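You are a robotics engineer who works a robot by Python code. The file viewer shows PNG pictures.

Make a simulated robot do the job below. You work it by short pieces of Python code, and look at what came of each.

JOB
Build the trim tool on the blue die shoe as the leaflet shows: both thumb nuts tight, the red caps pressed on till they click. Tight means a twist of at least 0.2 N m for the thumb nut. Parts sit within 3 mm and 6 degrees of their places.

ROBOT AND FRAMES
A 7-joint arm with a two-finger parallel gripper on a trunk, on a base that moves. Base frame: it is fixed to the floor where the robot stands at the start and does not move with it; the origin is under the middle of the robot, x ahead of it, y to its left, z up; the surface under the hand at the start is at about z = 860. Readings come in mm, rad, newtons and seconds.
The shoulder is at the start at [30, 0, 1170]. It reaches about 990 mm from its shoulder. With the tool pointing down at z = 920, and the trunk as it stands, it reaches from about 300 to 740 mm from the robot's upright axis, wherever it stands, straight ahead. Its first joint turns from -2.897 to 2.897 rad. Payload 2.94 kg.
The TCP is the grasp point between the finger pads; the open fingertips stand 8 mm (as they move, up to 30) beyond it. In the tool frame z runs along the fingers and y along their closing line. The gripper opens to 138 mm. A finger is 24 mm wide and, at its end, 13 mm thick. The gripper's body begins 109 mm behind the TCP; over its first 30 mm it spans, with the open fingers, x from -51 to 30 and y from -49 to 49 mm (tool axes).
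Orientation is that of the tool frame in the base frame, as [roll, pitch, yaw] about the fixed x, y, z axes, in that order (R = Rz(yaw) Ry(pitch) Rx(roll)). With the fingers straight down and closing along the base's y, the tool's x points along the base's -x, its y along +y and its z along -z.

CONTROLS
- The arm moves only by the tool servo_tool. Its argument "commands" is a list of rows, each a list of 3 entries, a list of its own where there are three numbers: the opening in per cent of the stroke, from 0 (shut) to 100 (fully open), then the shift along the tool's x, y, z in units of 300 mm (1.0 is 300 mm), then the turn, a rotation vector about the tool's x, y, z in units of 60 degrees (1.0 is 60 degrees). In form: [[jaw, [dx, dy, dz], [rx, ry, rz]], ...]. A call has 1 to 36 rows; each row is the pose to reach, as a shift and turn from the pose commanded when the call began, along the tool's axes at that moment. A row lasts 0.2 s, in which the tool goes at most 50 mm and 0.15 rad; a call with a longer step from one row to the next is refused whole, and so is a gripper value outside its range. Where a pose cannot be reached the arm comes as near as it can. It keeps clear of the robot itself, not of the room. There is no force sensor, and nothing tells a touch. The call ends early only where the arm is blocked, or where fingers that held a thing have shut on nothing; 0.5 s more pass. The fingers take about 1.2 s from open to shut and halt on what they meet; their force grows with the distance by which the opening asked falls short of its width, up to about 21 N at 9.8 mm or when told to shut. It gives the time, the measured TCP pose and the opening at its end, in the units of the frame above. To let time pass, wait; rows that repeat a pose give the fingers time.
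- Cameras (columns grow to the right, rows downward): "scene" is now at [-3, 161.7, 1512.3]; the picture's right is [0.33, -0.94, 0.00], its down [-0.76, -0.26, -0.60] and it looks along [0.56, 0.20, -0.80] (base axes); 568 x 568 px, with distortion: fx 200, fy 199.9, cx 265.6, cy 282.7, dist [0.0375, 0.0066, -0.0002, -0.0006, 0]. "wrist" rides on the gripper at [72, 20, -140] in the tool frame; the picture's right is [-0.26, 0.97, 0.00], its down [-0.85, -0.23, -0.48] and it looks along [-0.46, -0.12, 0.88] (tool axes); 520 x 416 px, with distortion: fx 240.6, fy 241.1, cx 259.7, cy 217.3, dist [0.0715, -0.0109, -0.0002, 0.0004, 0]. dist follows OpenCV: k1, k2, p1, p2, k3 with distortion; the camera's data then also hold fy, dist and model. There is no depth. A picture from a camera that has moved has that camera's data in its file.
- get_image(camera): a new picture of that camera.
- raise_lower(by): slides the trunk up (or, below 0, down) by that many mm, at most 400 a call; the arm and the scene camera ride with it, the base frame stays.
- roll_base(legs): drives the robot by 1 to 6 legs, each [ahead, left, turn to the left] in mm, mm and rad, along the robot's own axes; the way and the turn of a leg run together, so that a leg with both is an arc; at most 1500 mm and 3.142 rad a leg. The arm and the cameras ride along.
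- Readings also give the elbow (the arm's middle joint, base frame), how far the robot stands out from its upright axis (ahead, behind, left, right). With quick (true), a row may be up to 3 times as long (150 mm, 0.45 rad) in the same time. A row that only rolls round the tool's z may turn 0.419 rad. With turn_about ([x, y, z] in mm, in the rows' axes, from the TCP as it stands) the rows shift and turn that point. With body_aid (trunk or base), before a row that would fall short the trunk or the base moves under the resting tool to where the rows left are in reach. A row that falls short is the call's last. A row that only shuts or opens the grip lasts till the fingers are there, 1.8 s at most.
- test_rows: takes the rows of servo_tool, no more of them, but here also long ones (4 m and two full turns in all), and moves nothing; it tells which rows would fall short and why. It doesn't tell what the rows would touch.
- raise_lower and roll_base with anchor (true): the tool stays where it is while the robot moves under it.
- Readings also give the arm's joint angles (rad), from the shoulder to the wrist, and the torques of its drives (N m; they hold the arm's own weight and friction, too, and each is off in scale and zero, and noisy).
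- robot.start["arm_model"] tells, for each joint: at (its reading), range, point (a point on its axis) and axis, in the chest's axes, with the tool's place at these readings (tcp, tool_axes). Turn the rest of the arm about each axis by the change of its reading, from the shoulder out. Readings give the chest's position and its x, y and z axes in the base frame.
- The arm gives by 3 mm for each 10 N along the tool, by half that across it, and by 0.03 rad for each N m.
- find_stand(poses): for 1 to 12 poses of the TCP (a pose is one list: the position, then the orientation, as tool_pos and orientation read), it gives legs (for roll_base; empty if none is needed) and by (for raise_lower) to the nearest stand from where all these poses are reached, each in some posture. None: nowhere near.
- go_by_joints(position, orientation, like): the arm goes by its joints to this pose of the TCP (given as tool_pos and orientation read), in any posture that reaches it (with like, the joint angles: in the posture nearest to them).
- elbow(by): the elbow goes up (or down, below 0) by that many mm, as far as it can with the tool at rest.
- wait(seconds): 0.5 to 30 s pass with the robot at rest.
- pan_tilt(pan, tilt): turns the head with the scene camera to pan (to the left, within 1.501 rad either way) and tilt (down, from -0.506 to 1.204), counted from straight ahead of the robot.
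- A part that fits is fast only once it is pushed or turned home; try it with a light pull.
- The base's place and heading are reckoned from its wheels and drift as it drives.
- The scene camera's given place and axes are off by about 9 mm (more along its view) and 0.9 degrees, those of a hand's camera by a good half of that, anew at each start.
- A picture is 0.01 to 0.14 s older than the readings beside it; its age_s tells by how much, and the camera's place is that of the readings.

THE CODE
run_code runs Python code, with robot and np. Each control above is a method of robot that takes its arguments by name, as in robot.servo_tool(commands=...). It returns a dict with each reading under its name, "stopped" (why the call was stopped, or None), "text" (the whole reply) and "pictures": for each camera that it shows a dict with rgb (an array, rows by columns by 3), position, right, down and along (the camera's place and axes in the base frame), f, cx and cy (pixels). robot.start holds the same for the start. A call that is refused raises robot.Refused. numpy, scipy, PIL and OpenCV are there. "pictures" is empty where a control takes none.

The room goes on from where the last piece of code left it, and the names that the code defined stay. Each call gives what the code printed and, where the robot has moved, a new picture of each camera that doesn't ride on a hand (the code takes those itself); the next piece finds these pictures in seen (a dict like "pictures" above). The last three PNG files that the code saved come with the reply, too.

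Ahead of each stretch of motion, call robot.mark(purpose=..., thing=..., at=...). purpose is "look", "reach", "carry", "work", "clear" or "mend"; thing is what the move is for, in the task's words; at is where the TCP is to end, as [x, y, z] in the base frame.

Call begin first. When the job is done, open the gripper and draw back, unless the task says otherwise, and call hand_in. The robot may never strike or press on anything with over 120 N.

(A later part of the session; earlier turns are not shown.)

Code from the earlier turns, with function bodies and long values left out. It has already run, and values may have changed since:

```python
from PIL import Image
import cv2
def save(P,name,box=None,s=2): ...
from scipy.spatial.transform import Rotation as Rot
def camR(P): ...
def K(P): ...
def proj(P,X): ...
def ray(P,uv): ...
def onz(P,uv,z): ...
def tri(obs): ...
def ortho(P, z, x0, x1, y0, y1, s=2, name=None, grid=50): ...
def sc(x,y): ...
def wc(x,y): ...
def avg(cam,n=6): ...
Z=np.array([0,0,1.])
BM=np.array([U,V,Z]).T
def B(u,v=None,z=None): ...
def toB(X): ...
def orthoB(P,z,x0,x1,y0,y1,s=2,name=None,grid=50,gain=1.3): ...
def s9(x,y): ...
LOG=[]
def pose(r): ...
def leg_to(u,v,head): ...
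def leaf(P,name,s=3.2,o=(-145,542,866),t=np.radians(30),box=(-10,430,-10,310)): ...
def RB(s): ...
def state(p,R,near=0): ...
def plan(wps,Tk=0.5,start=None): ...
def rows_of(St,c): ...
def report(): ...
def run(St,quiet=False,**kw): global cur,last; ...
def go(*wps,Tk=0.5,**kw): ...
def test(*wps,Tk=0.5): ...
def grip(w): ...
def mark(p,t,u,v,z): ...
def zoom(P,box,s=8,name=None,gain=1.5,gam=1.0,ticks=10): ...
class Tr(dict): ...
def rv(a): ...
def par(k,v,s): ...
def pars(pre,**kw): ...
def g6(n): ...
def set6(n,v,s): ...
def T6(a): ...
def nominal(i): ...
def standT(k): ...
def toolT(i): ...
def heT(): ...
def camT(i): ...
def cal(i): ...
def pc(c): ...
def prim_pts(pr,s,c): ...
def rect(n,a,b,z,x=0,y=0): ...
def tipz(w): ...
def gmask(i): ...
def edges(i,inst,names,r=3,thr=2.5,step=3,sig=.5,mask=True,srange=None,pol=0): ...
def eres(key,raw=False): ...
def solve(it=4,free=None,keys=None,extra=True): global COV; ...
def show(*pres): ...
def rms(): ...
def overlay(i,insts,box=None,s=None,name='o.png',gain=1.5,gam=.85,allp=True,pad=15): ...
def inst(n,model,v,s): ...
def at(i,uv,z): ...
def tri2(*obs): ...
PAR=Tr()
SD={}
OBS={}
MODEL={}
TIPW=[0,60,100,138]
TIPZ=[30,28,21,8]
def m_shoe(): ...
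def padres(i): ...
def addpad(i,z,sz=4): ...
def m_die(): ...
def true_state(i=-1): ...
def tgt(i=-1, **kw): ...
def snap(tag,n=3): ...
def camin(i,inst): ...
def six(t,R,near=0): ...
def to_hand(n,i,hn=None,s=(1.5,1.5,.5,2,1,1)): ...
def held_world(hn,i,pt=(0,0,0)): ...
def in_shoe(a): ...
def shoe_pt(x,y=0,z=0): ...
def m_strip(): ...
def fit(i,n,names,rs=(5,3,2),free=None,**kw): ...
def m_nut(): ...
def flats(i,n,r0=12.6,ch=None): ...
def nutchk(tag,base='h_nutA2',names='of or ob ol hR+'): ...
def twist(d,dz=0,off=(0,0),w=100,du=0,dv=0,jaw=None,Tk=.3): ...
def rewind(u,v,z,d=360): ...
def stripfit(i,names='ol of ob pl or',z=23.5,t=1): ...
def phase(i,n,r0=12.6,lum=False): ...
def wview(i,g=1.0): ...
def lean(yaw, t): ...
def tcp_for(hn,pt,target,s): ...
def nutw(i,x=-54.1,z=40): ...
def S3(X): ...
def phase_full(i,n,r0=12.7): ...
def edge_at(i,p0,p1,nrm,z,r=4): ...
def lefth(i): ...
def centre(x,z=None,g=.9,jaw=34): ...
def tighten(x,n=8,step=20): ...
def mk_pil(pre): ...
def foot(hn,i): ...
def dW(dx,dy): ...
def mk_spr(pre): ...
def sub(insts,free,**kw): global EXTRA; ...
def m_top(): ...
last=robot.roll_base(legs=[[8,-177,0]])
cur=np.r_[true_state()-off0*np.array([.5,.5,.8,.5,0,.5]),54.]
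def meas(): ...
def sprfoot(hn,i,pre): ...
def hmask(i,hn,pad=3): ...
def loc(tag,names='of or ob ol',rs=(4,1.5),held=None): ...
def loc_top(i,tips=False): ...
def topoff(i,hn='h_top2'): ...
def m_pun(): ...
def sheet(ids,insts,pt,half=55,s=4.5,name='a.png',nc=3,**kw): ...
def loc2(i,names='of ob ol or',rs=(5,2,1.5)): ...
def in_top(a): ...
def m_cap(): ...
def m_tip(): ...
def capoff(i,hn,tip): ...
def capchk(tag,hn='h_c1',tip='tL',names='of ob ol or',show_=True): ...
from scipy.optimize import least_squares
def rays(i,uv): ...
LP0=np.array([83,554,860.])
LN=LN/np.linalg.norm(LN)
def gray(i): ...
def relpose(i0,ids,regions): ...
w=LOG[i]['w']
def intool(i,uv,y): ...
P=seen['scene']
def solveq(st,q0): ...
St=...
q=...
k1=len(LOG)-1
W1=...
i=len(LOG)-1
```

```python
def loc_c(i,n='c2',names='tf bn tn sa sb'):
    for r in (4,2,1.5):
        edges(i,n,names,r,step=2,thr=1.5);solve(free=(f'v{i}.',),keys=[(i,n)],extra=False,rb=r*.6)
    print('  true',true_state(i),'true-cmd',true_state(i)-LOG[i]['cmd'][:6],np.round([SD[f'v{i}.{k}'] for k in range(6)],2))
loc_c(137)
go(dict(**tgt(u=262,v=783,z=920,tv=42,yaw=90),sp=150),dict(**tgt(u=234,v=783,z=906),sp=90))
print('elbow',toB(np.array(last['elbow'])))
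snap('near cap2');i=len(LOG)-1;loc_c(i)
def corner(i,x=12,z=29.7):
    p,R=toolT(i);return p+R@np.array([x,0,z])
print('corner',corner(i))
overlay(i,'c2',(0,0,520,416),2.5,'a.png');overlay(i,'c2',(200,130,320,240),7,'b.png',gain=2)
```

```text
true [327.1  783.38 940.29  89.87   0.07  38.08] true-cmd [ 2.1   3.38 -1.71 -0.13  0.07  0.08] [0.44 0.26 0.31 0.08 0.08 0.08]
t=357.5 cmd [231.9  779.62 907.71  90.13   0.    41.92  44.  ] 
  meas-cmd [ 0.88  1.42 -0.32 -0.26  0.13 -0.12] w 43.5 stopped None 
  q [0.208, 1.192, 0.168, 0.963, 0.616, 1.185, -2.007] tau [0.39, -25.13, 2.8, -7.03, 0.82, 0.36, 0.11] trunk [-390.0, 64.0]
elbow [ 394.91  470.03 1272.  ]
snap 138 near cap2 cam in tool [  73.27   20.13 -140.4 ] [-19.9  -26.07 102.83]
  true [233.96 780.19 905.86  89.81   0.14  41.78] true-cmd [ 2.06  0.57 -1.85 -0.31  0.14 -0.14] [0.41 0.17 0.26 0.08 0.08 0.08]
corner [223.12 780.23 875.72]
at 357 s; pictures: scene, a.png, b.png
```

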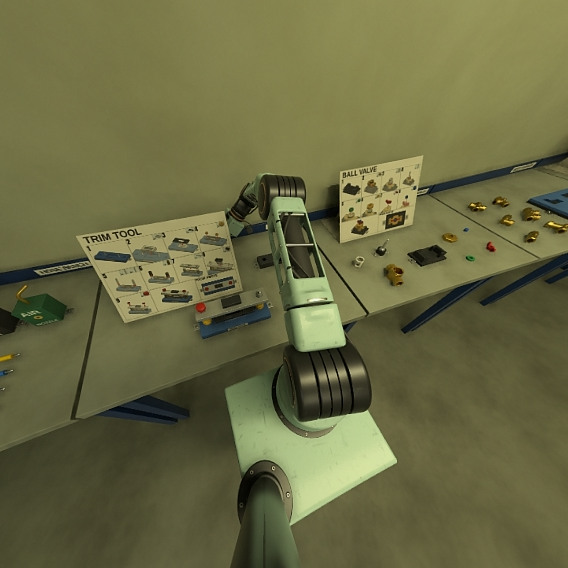

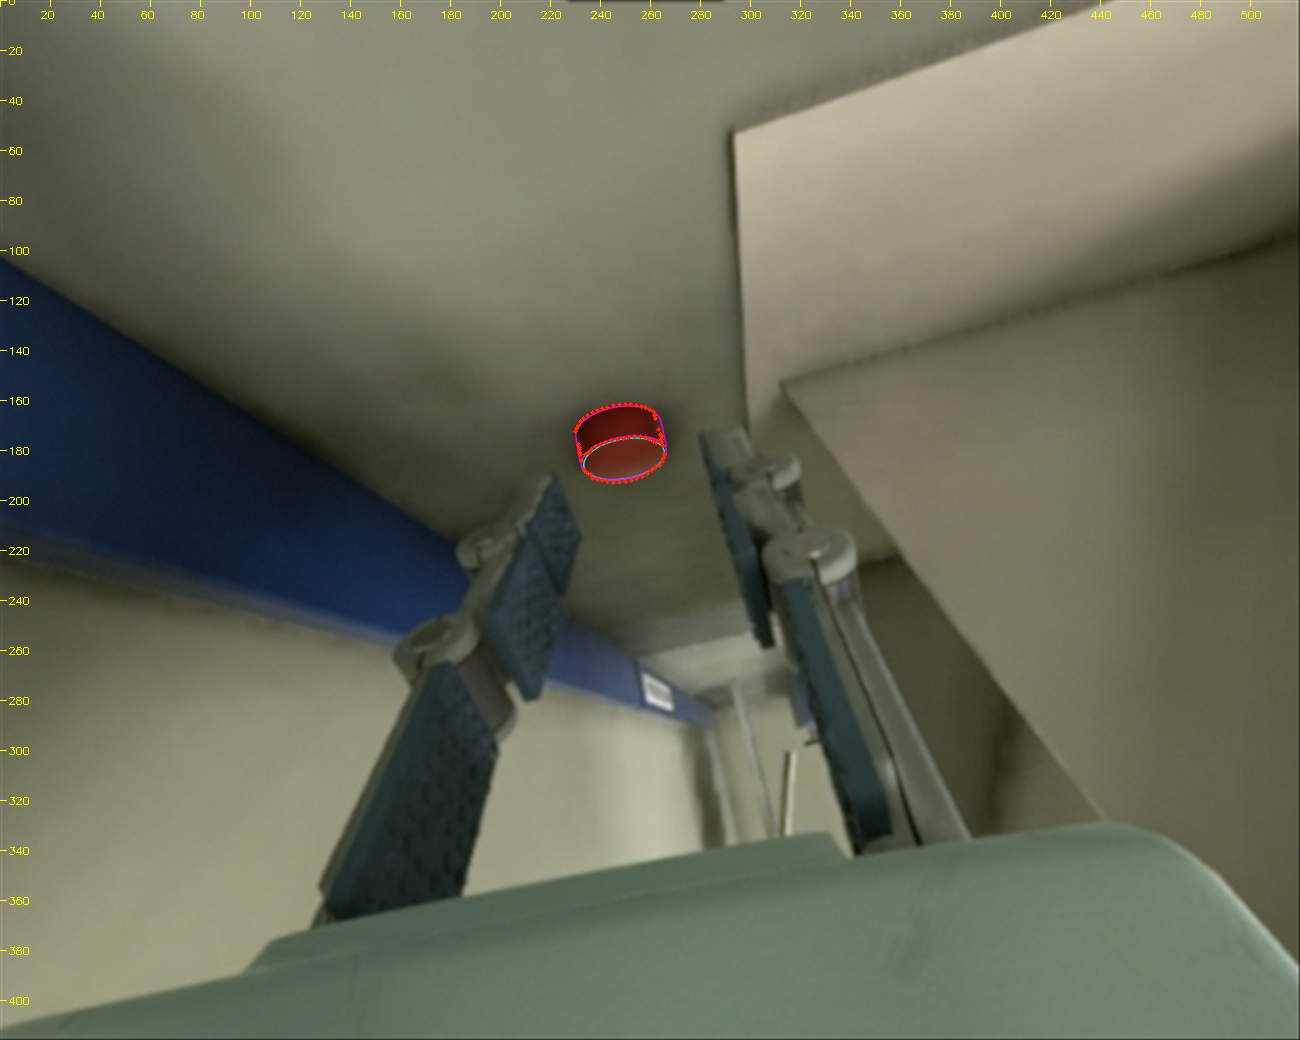

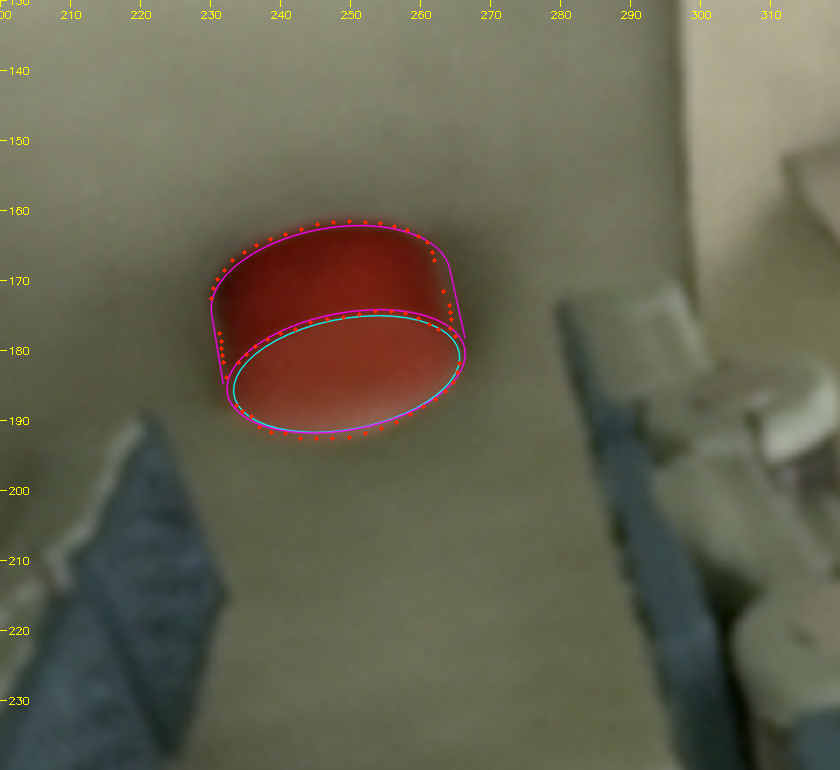

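```python
sub(['c2'],('c2.','C.','v137.','v138.'));show('c2','C');print(corner(138))
c2=np.array(g6('c2'));d=np.array([c2[0]+0.2,c2[1],c2[2]-PAR['C.h']+2.0])-corner(138);print(d)
go(dict(du=d[0],dv=d[1]-0.7,dz=d[2]*.6,sp=50),dict(dz=d[2]*.4,sp=30,jaw=39))
snap('at cap2');i=len(LOG)-1;loc_c(i);print('corner',corner(i))
overlay(i,'c2',(200,130,320,240),7,'b.png',gain=2)
```

```text
c2 0=210.39(0.24) 1=783.06(0.21) 2=870.87(0.26) 3=0.00(0.01) 4=0.00(0.01) 5=0.00(0.01)
C r=14.02(0.07) c=1.00(0.01) h=11.34(0.15)
[223.1  780.23 875.82]
[-12.5    2.83 -14.29]
t=359.0 cmd [219.4  781.75 893.41  90.13   0.    41.92  39.  ] 
  meas-cmd [ 2.06  1.25 -2.22 -0.26  0.13 -0.12] w 39.6 stopped None 
  q [0.19, 1.227, 0.173, 0.941, 0.616, 1.164, -2.004] tau [0.29, -24.88, 3.57, -7.62, 0.83, 0.42, 0.14] trunk [-390.0, 64.0]
snap 139 at cap2 cam in tool [  71.26   18.69 -140.08] [-20.01 -26.02 102.68]
  true [221.59 783.01 890.67  89.9    0.12  41.81] true-cmd [ 2.19  1.26 -2.74 -0.23  0.12 -0.11] [0.41 0.14 0.24 0.08 0.08 0.08]
corner [210.73 783.05 860.53]
at 359 s; pictures: scene, b.png
```

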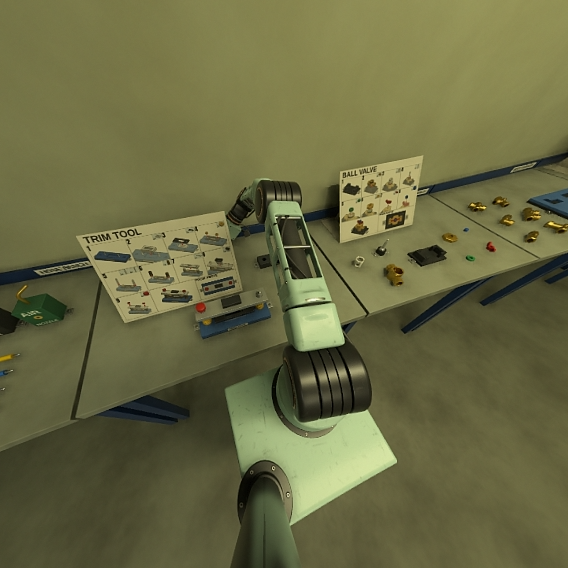

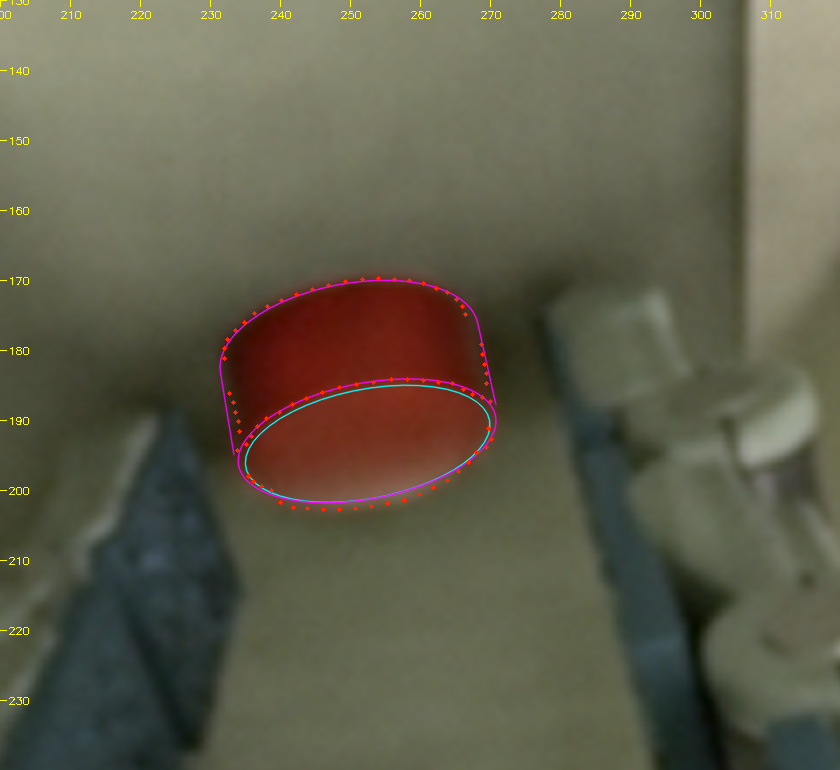

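```python
grip(0)
snap('cap2 gripped');i=len(LOG)-1;loc_c(i,names='tf bn tn');print('corner',corner(i))
to_hand('c2',i,s=(1,1,1,.01,1,1));show('h_c2')
overlay(i,'h_c2',(200,130,320,240),7,'b.png',gain=2)
W2=[dict(du=6,z=915,sp=100),dict(u=345,v=775,z=960),dict(u=385,v=660,z=1000),dict(u=375,v=510,z=1030),dict(u=338,v=447,z=1035),dict(z=1018,sp=80)]
test(*W2)
```

```text
t=359.7 cmd [219.4  781.75 893.41  90.13   0.    41.92   0.  ] 
  meas-cmd [ 2.    1.33 -2.12 -0.2   0.08 -0.01] w 28.3 stopped None 
  q [0.19, 1.227, 0.173, 0.941, 0.618, 1.164, -2.004] tau [0.49, -24.51, 2.48, -7.42, 0.7, 0.49, 0.15] trunk [-390.0, 64.0]
snap 140 cap2 gripped cam in tool [  70.97   18.84 -140.21] [-19.87 -26.01 102.73]
  true [221.38 783.52 890.71  89.92   0.11  41.87] true-cmd [ 1.99  1.77 -2.71 -0.21  0.11 -0.04] [0.42 0.23 0.25 0.08 0.08 0.08]
corner [210.5  783.56 860.58]
h_c2 0=-0.49(0.00) 1=-5.06(0.00) 2=-22.11(0.00) 3=-89.92(0.00) 4=-41.87(0.00) 5=0.05(0.00)
17 rows: every row is in reach
at 360 s; pictures: scene, b.png
```

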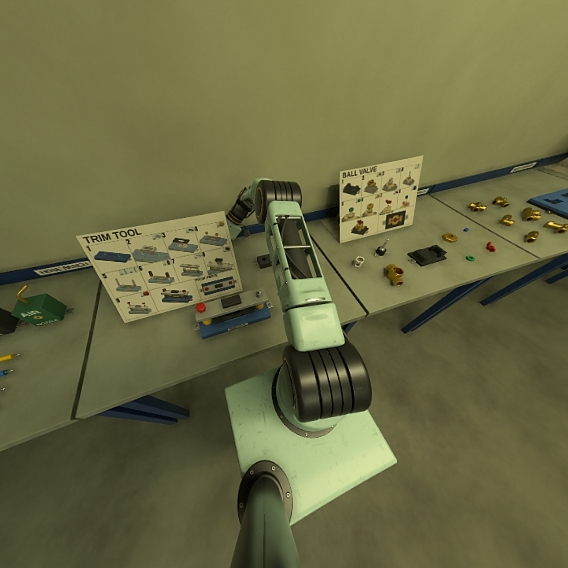

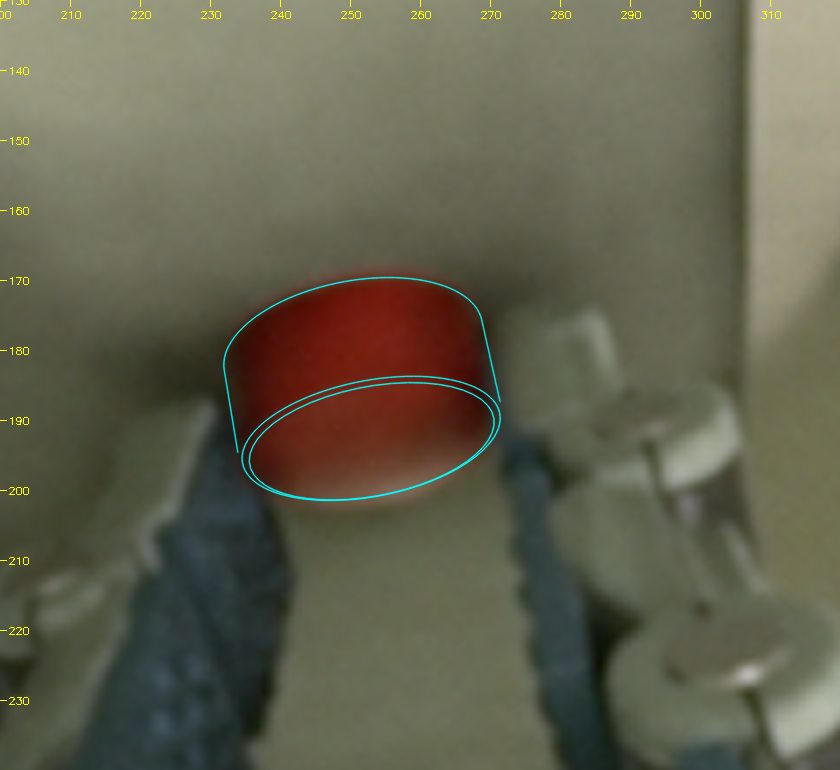

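```python
mark('carry','second red cap',338.3,449.2,997)
W2=[dict(du=6,z=915,sp=100),dict(u=350,v=778,z=960),dict(u=385,v=660,z=1000),dict(u=372,v=510,z=1030),dict(u=337.3,v=447,z=1035),dict(z=1018,sp=80)]
go(*W2)
snap('cap2 over tip');i=len(LOG)-1
hmask(i,'h_c2');hmask(i,'pun2');loc2(i,'of ob or ur');capoff(i,'h_c2','tR')
overlay(i,'h_c2 top3 tR shoe',(0,0,520,416),2.5,'a.png',gain=1.2);overlay(i,'h_c2 top3 tR',(190,100,330,260),6,'b.png',gain=1.2);zoom(LOG[i],(190,60,330,260),6,'c.png',gain=1.3);
```

```text
t=363.5 cmd [ 337.3   447.   1018.     90.13    0.     41.92    0.  ] 
  meas-cmd [ 0.29  2.02 -1.9  -0.2   0.08 -0.01] w 28.3 stopped None 
  q [0.691, 0.358, 0.168, 2.217, 0.641, 1.086, -2.553] tau [-0.14, -12.78, 0.94, -5.51, 0.27, 1.02, 0.16] trunk [-390.0, 64.0]
snap 141 cap2 over tip cam in tool [  73.29   20.32 -140.81] [-19.86 -26.14 102.8 ]
  true-cmd [ 0.28  1.86 -1.37 -0.26  0.15  0.05] res 0.31 sd [0.34 0.2  0.33 0.07 0.08 0.08]
  cap bottom - tip [-0.77 -0.33 12.31] tilt [0.01 0.09]
at 363 s; pictures: scene, a.png, b.png, c.png
```

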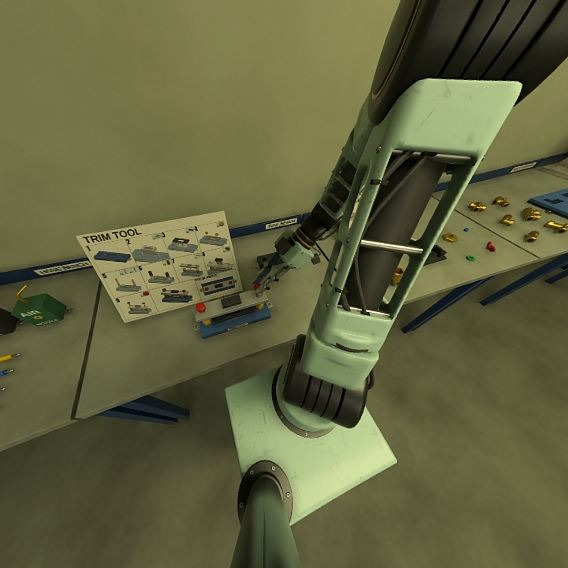

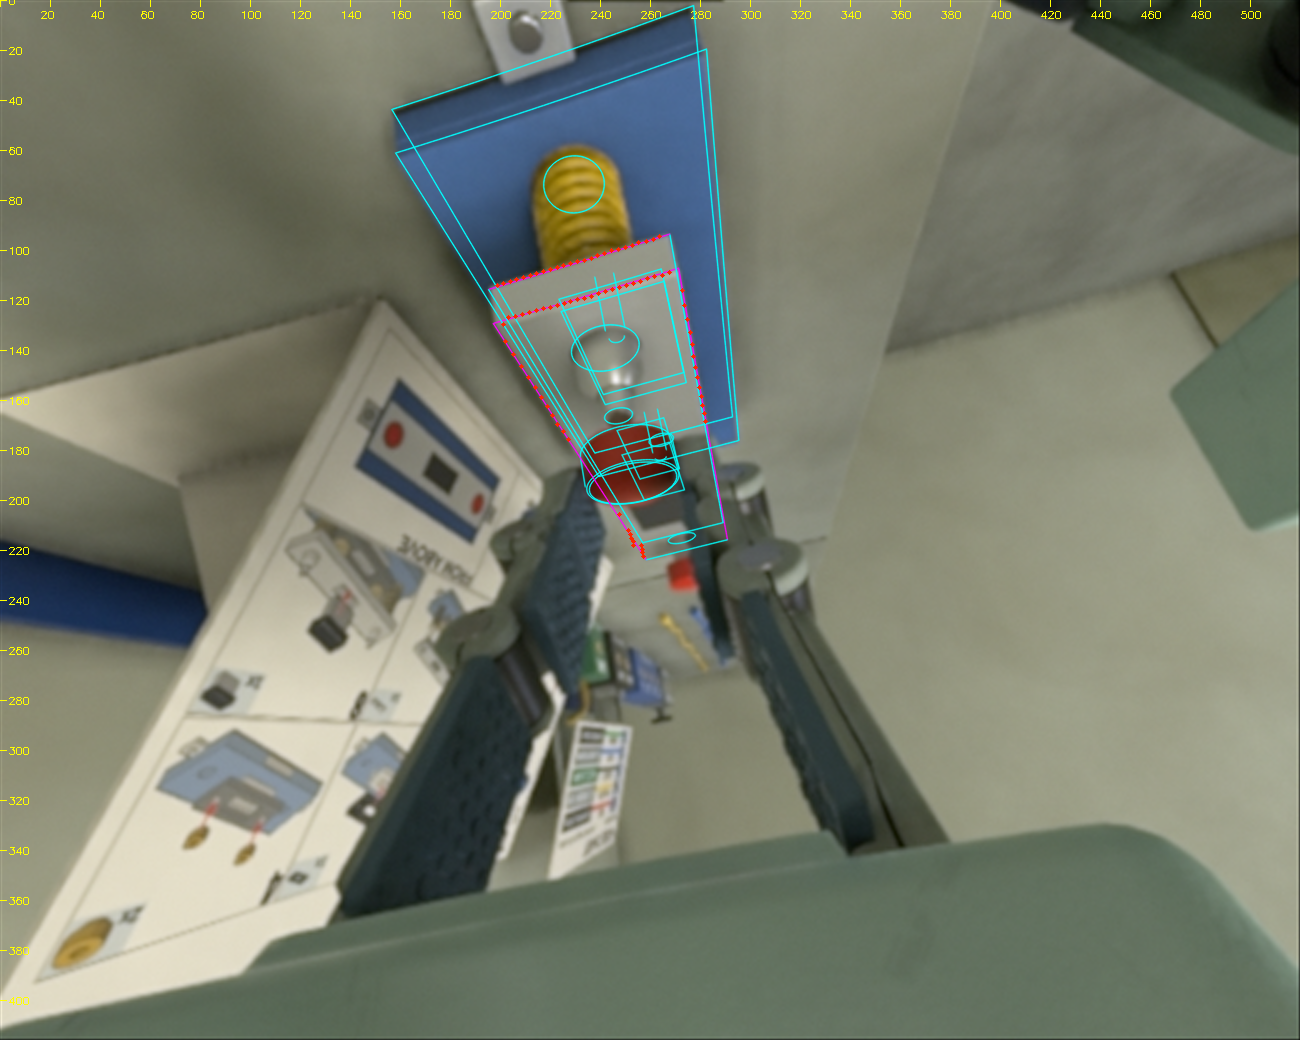

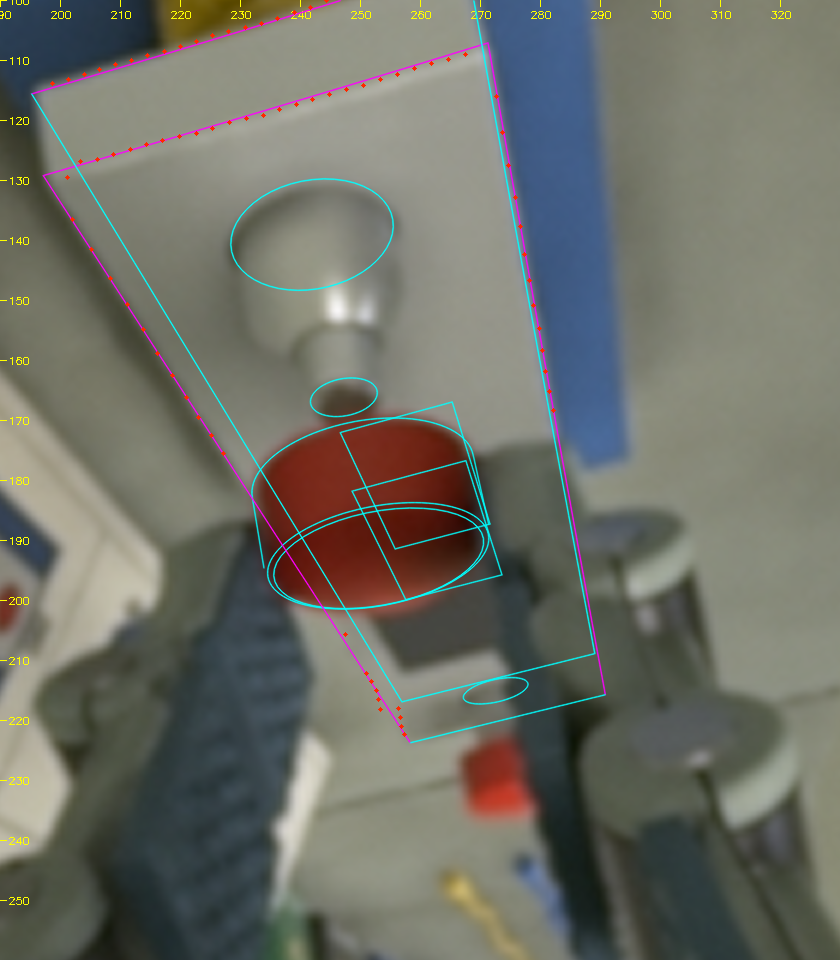

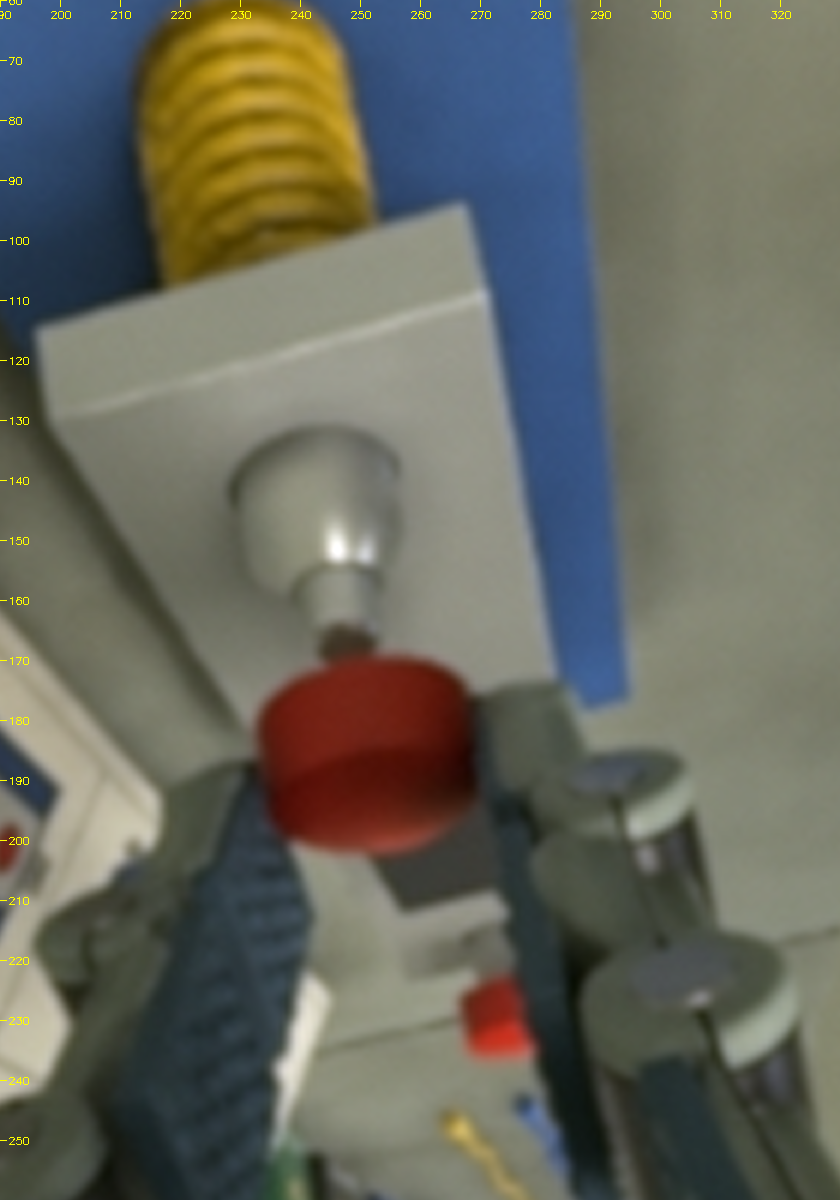

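```python
i=141
print(list(MODEL['shoe']().keys()))
def outline_mask(i,n): hmask(i,n,2)
bak=dict(PAR)
for k in (118,121,122,127,129,130,136,141):
    M=list(LOG[k].get('mask',[]));hmask(k,'top3',2)
    edges(k,'shoe','of ob or ol' if k!=141 else 'of ob or',2,thr=1.5);LOG[k]['mask']=M
edges(141,'tR','top',2.5,mask=False,thr=1.5,step=1.5)
edges(141,'top3','of ob ur ol',2.5,thr=1.5)
for k in (117,121,122,123,124): edges(k,'tR','top',1.5,mask=False,thr=1.5,step=1.5)
ks=[k for k in OBS if k[0]>=117 and k[1] in('shoe','top3','tR')]
solve(free=('top3.','tR.')+tuple(f'v{k}.' for k in set(k[0] for k in ks)),keys=ks,extra=False)
show('top3','tR');print(in_shoe(g6('top3')),in_top(g6('tR')));print(true_state()-cur[:6]);capoff(i,'h_c2','tR')
overlay(i,'h_c2 top3 tR shoe',(140,0,320,240),5,'a.png',gain=1.3,allp=False);overlay(i,'h_c2 top3 tR',(215,120,285,210),11,'b.png',gain=1.2)
```

```text
['of', 'or', 'ob', 'ol', 'pf', 'pr', 'pb', 'pl', 'qf', 'qr', 'qb', 'ql', 'uf', 'ur', 'ub', 'ul', 'hL', 'hR', 'sLa', 'sLb', 'tL', 'sRa', 'sRb', 'tR']
top3 0=233.36(0.09) 1=451.47(0.09) 2=948.24(0.16) 3=-1.65(0.04) 4=-0.05(0.30) 5=-0.00(0.07)
tR 0=326.82(0.22) 1=448.36(0.17) 2=973.33(0.21) 3=-0.00(0.01) 4=0.00(0.01) 5=0.00(0.01)
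[ 1.1   0.13 69.06 -0.06 -0.05 -0.  ] [93.51 -0.44 25.09  1.65  0.05  0.  ]
[ 1.13  1.58 -1.57 -0.26  0.06 -0.05]
  cap bottom - tip [ 0.62 -0.28 12.47] tilt [-0.08 -0.  ]
at 363 s; pictures: a.png, b.png
```

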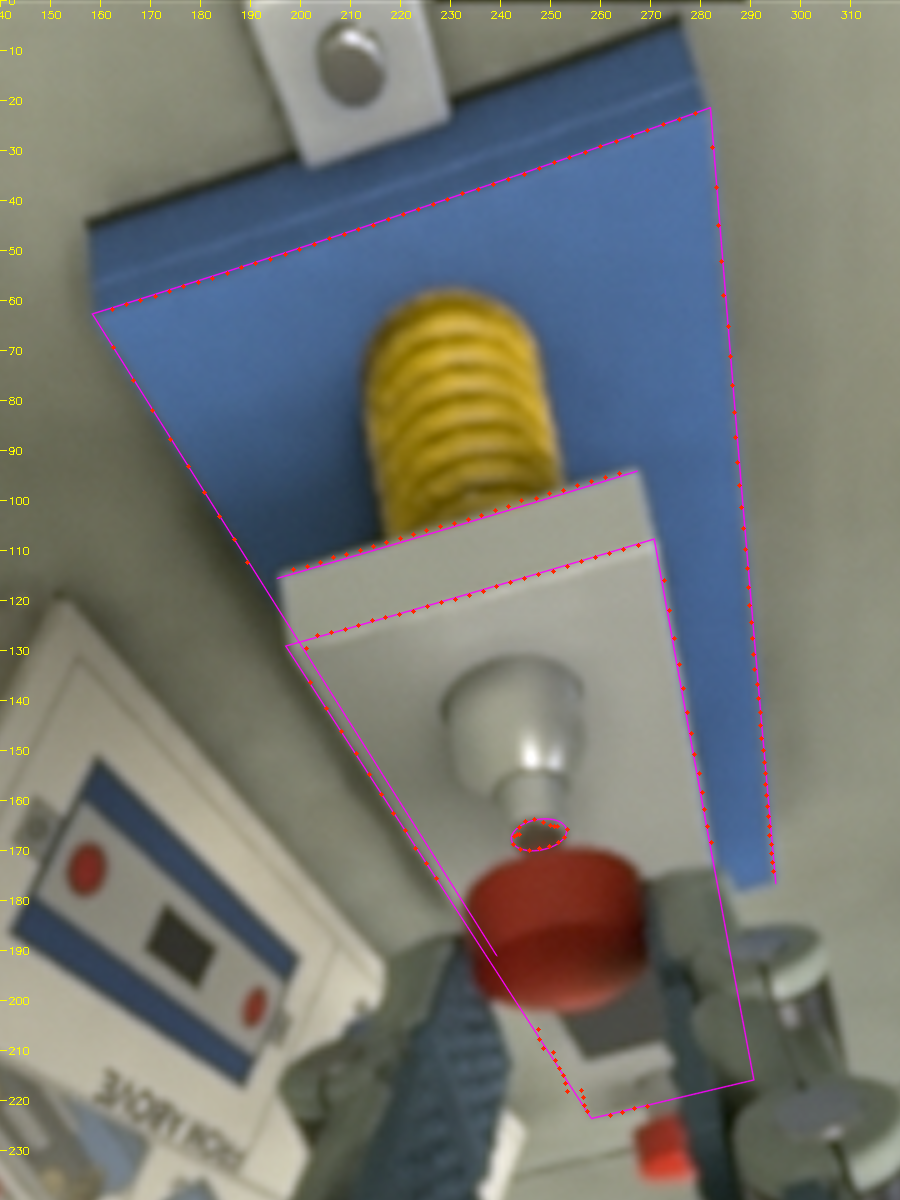

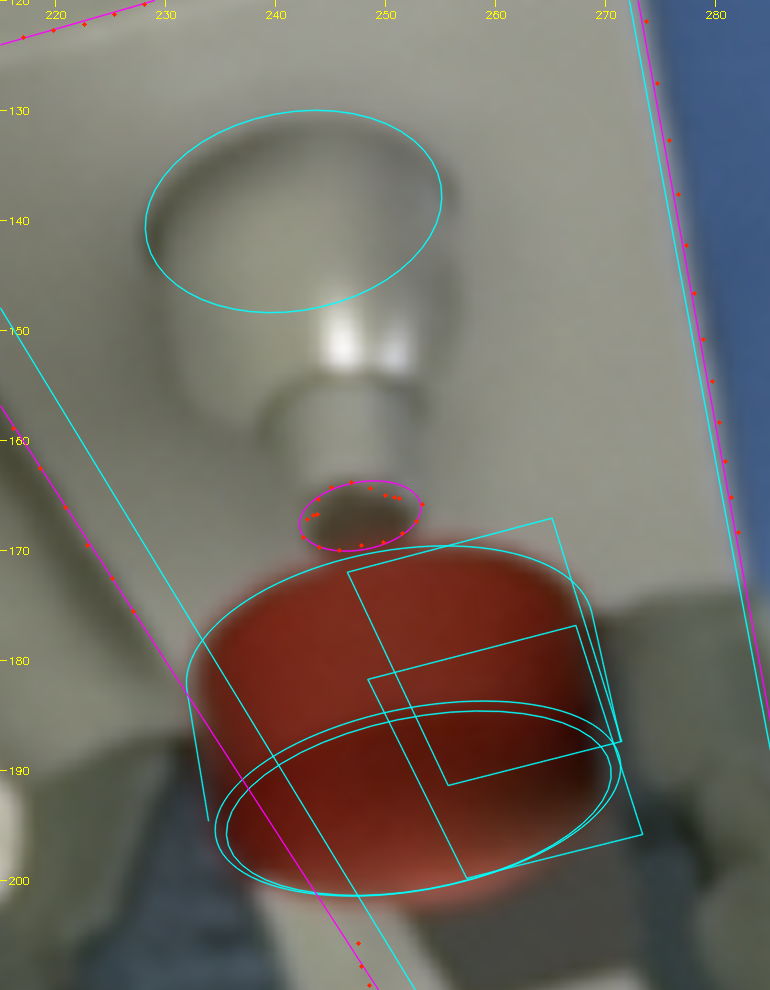

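```python
regs2=[([(155,130),(200,190),(175,240),(150,320),(120,365),(20,390)],(LP0,LN)),([(214,62),(246,58),(248,95),(220,103)],((341,0,0),(1.,0,0))),([(190,0),(232,0),(232,36),(195,36)],((0,0,864),Z)),([(150,55),(168,55),(168,70),(150,70)],((0,0,879),Z)),([(272,12),(290,12),(290,28),(272,28)],((0,0,879),Z))]
def chk2(tag,ref=141):
    snap(tag);i=len(LOG)-1;relpose(ref,(i,),regs2);return i
def strip(ids,box=(220,125,285,210),s=6,name='a.png',gain=1.5):
    ims=[zoom(LOG[k],box,s,gain=gain) for k in ids]
    Image.fromarray(np.hstack(ims)).save(name)
go(dict(du=-0.3,dz=-10,sp=35),dict(dz=-6,sp=12))
i=chk2('cap2 on tip');strip((141,i),s=9)
```

```text
t=364.9 cmd [ 337.    447.   1002.     90.13    0.     41.92    0.  ] 
  meas-cmd [ 1.93  1.32 -0.5  -0.2   0.08 -0.01] w 28.3 stopped None 
  q [0.663, 0.396, 0.138, 2.22, 0.658, 1.052, -2.587] tau [-0.57, -12.63, 2.18, -4.44, 0.52, 1.17, 0.18] trunk [-390.0, 64.0]
snap 142 cap2 on tip cam in tool [  72.02   18.34 -139.  ] [-19.81 -25.9  102.81]
142 cap2 on tip d [-1.71  1.62 -4.74  1.49  1.01 -0.14] dcmd [ -0.3   0.  -16. ] n 111 res 11.474
at 365 s; pictures: scene, a.png
```

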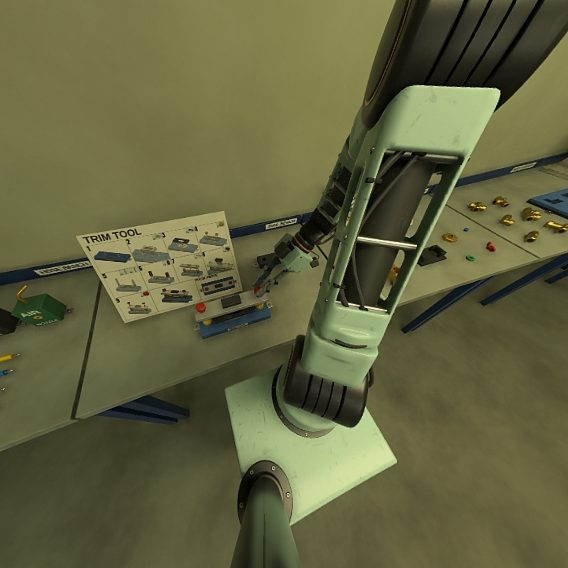

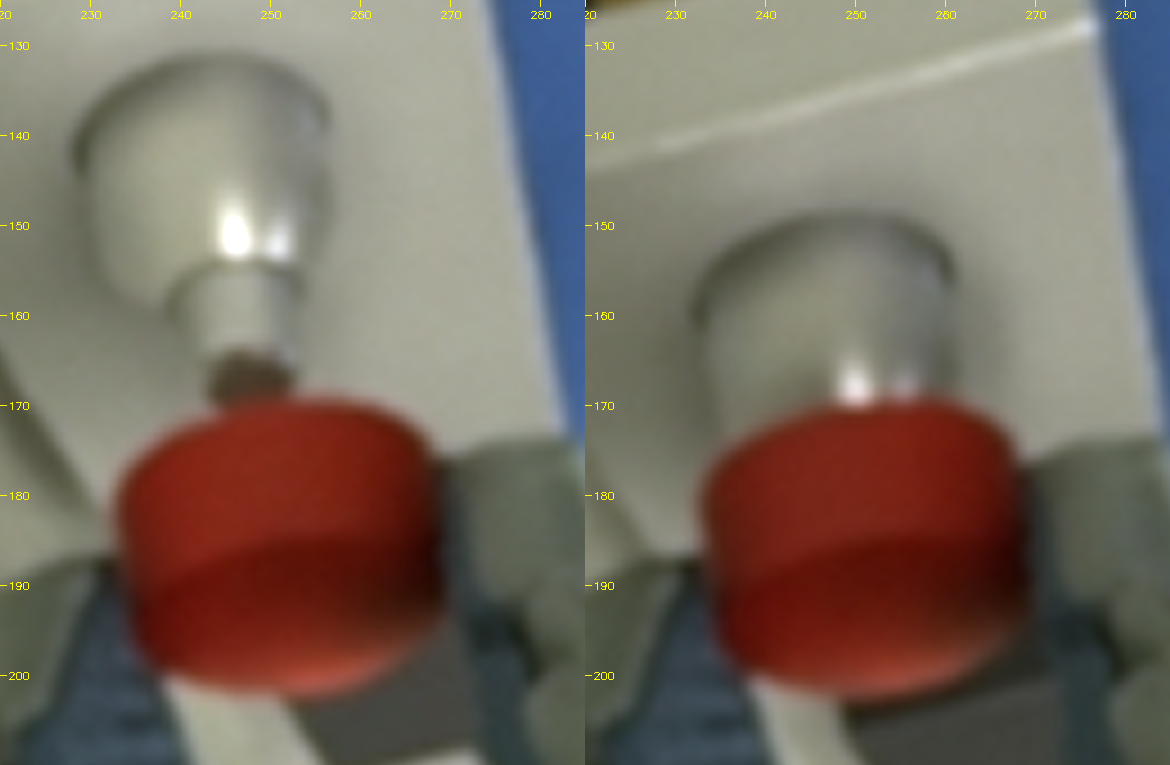

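```python
def relpose(i0,ids,regions):
    g0=gray(i0);UV=[];XX=[]
    for poly,(p0,nrm) in regions:
        m=np.zeros(g0.shape,np.uint8);cv2.fillPoly(m,[np.array(poly,np.int32)],255)
        uv=cv2.goodFeaturesToTrack(g0,150,0.03,6,mask=m)
        if uv is None: continue
        uv=uv[:,0];c,R,d=rays(i0,uv);t=((np.array(p0)-c)@nrm)/(d@np.array(nrm,float));UV.append(uv);XX.append(c+d*t[:,None])
    UV=np.vstack(UV).astype(np.float32);XX=np.vstack(XX);c0,R0=camT(i0);pt,Rt=toolT(i0);pt=pt+Rt@[0,0,28]
    for i in ids:
        c1,R1=camT(i);g=pc((XX-c1)@R1).astype(np.float32)
        uv,st,_=cv2.calcOpticalFlowPyrLK(g0,gray(i),UV,g.copy(),winSize=(11,11),maxLevel=1,flags=cv2.OPTFLOW_USE_INITIAL_FLOW);ok=st[:,0]>0
        def f(x):
            dR=Rot.from_rotvec(np.radians(x[3:])).as_matrix();c=pt+x[:3]+dR@(c0-pt);return (pc((XX[ok]-c)@(dR@R0))-uv[ok]).ravel()
        s=least_squares(f,np.r_[c1-c0,0,0,0],loss='cauchy',f_scale=.2)
        print(i,LOG[i]['tag'],'d',s.x.round(2),'dcmd',(LOG[i]['cmd']-LOG[i0]['cmd'])[:3].round(2),'n',ok.sum(),'res',np.median(abs(s.fun)).round(3))
    return s.x
relpose(141,(142,),regs2)
def loc3(i):
    hmask(i,'h_c2');hmask(i,'pun2')
    for r in (3,1.5):
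        M=list(LOG[i]['mask']);hmask(i,'top3',2);edges(i,'shoe','of ob or',r,thr=1.5);LOG[i]['mask']=M
        edges(i,'top3','of ob ur ol or',r,thr=1.5);solve(free=(f'v{i}.',),keys=[(i,'top3'),(i,'shoe')],extra=False,rb=r*.6)
    print('  true-cmd',true_state(i)-LOG[i]['cmd'][:6])
loc3(142);capoff(142,'h_c2','tR')
```

```text
142 cap2 on tip d [  0.29   0.74 -15.84  -0.05  -0.21  -0.03] dcmd [ -0.3   0.  -16. ] n 113 res 0.121
  true-cmd [ 2.16  2.17 -0.86 -0.22  0.03 -0.17]
  cap bottom - tip [ 1.41  0.3  -2.85] tilt [-0.08 -0.13]
at 365 s; pictures: none, as the robot has not moved
```

```python
mark('work','second red cap',338.3,449.2,996)
regs2=[([(160,150),(200,205),(175,255),(150,335),(120,370),(30,392)],(LP0,LN)),([(216,72),(248,68),(250,105),(222,113)],((341,0,0),(1.,0,0))),([(190,0),(232,0),(232,42),(195,42)],((0,0,864),Z)),([(145,60),(168,60),(168,82),(145,82)],((0,0,879),Z)),([(275,15),(297,15),(297,38),(275,38)],((0,0,879),Z))]
go(dict(du=-0.6,dz=-4.5,sp=12),Tk=0.2);chk2('cap2 press',142)
go(dict(du=-1.2,dz=-4,sp=12),Tk=0.2);i=chk2('cap2 press',142)
strip((142,i-1,i),s=7)
```

```text
t=365.7 cmd [336.4  447.   997.5   90.13   0.    41.92   0.  ] 
  meas-cmd [ 1.52  1.92  1.2  -0.21 -0.01 -0.01] w 28.3 stopped None 
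  q [0.665, 0.403, 0.138, 2.222, 0.66, 1.047, -2.595] tau [-0.92, -10.16, 1.67, -3.77, -0.01, 0.35, 0.19] trunk [-390.0, 64.0]
snap 143 cap2 press cam in tool [  73.21   21.   -140.16] [-19.83 -26.12 102.67]
143 cap2 press d [ 0.16 -0.53 -2.2   0.03  0.14 -0.01] dcmd [-0.6  0.  -4.5] n 107 res 0.064
t=366.6 cmd [335.2  447.   993.5   90.13   0.    41.92   0.  ] 
  meas-cmd [ 3.56  1.7   4.8  -0.09  0.15  0.51] w 28.3 stopped None 
  q [0.668, 0.41, 0.14, 2.22, 0.667, 1.049, -2.602] tau [-0.59, -7.43, 0.79, -1.52, -0.99, -1.61, 0.13] trunk [-390.0, 64.0]
snap 144 cap2 press cam in tool [  71.64   20.63 -139.7 ] [-19.68 -26.   102.85]
144 cap2 press d [-0.74 -0.59 -2.55  0.15  0.57 -0.06] dcmd [-1.8  0.  -8.5] n 107 res 0.051
at 367 s; pictures: scene, a.png
```

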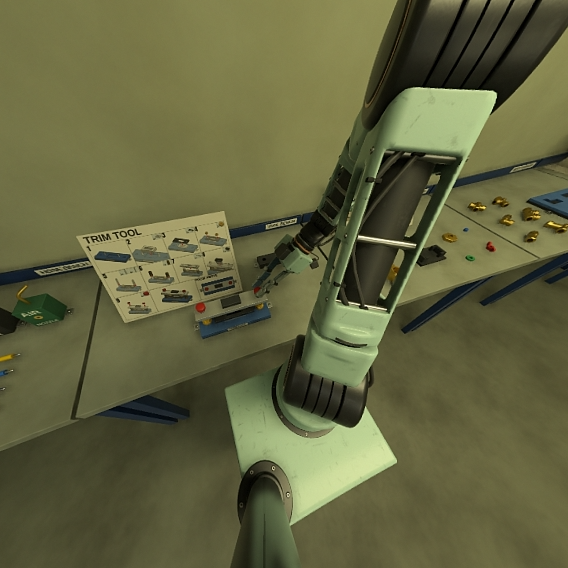

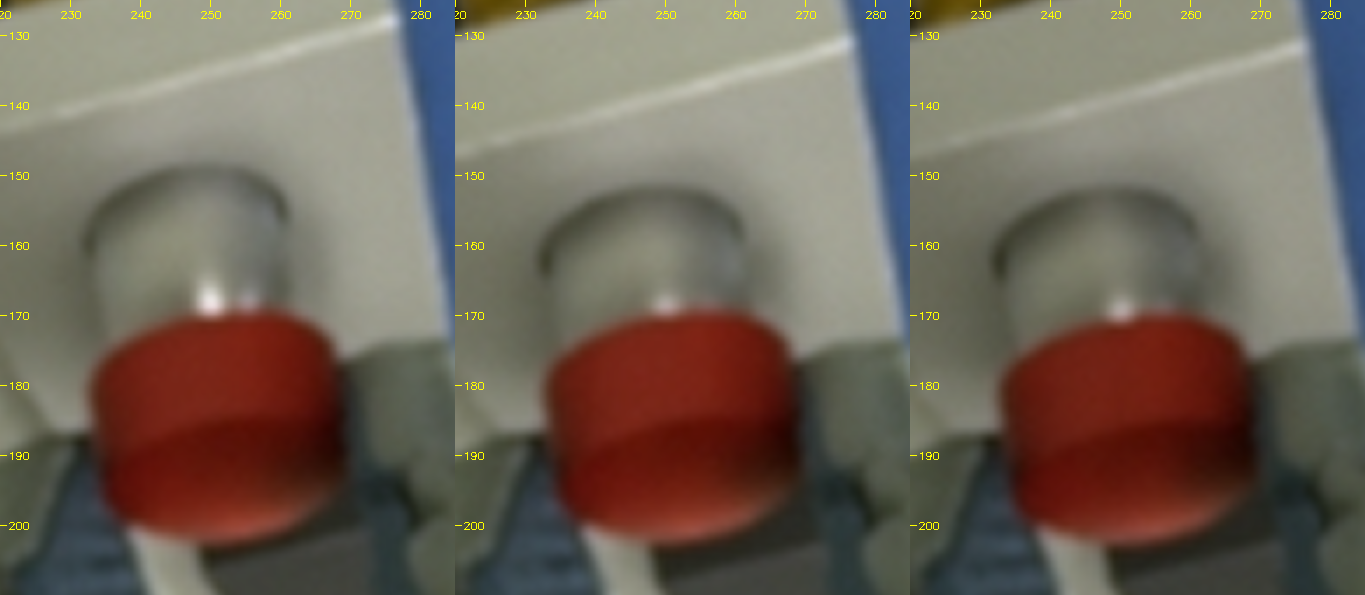

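```python
for k in (143,144): loc3(k);print(held_world('h_c2',k))
inst('cL','cap',[138.8,454.2,976,0,0,0],[.5,.5,4,.01,.01,.01])
for k in (135,136): 
    loc2(k)
print('cap1 by hand',held_world('h_c1',135)[:3],'+1.9 slip')
overlay(144,'cL top3 h_c2 pun2',(230,140,310,260),10,'a.png',gain=1.4)
overlay(141,'cL top3 h_c2 pun2',(230,140,310,260),10,'b.png',gain=1.4)
strip((141,142,144),(250,200,295,260),11,'c.png')
```

```text
true-cmd [ 2.58  1.67  0.92 -0.24  0.05 -0.07]
[328.   448.19 978.58  -0.    -0.08  -0.03]
  true-cmd [ 3.51  1.54  4.48 -0.21  0.19  0.48]
[327.54 448.11 978.24  -0.03   0.07   0.53]
  true-cmd [-0.22  1.99 -1.55 -0.17  0.07  0.09] res 0.15 sd [0.21 0.26 0.47 0.07 0.08 0.08]
  true-cmd [ 0.18  2.   -0.99 -0.14  0.07  0.05] res 0.12 sd [0.21 0.19 0.45 0.07 0.08 0.08]
cap1 by hand [138.68 454.04 975.39] +1.9 slip
at 367 s; pictures: a.png, b.png, c.png
```

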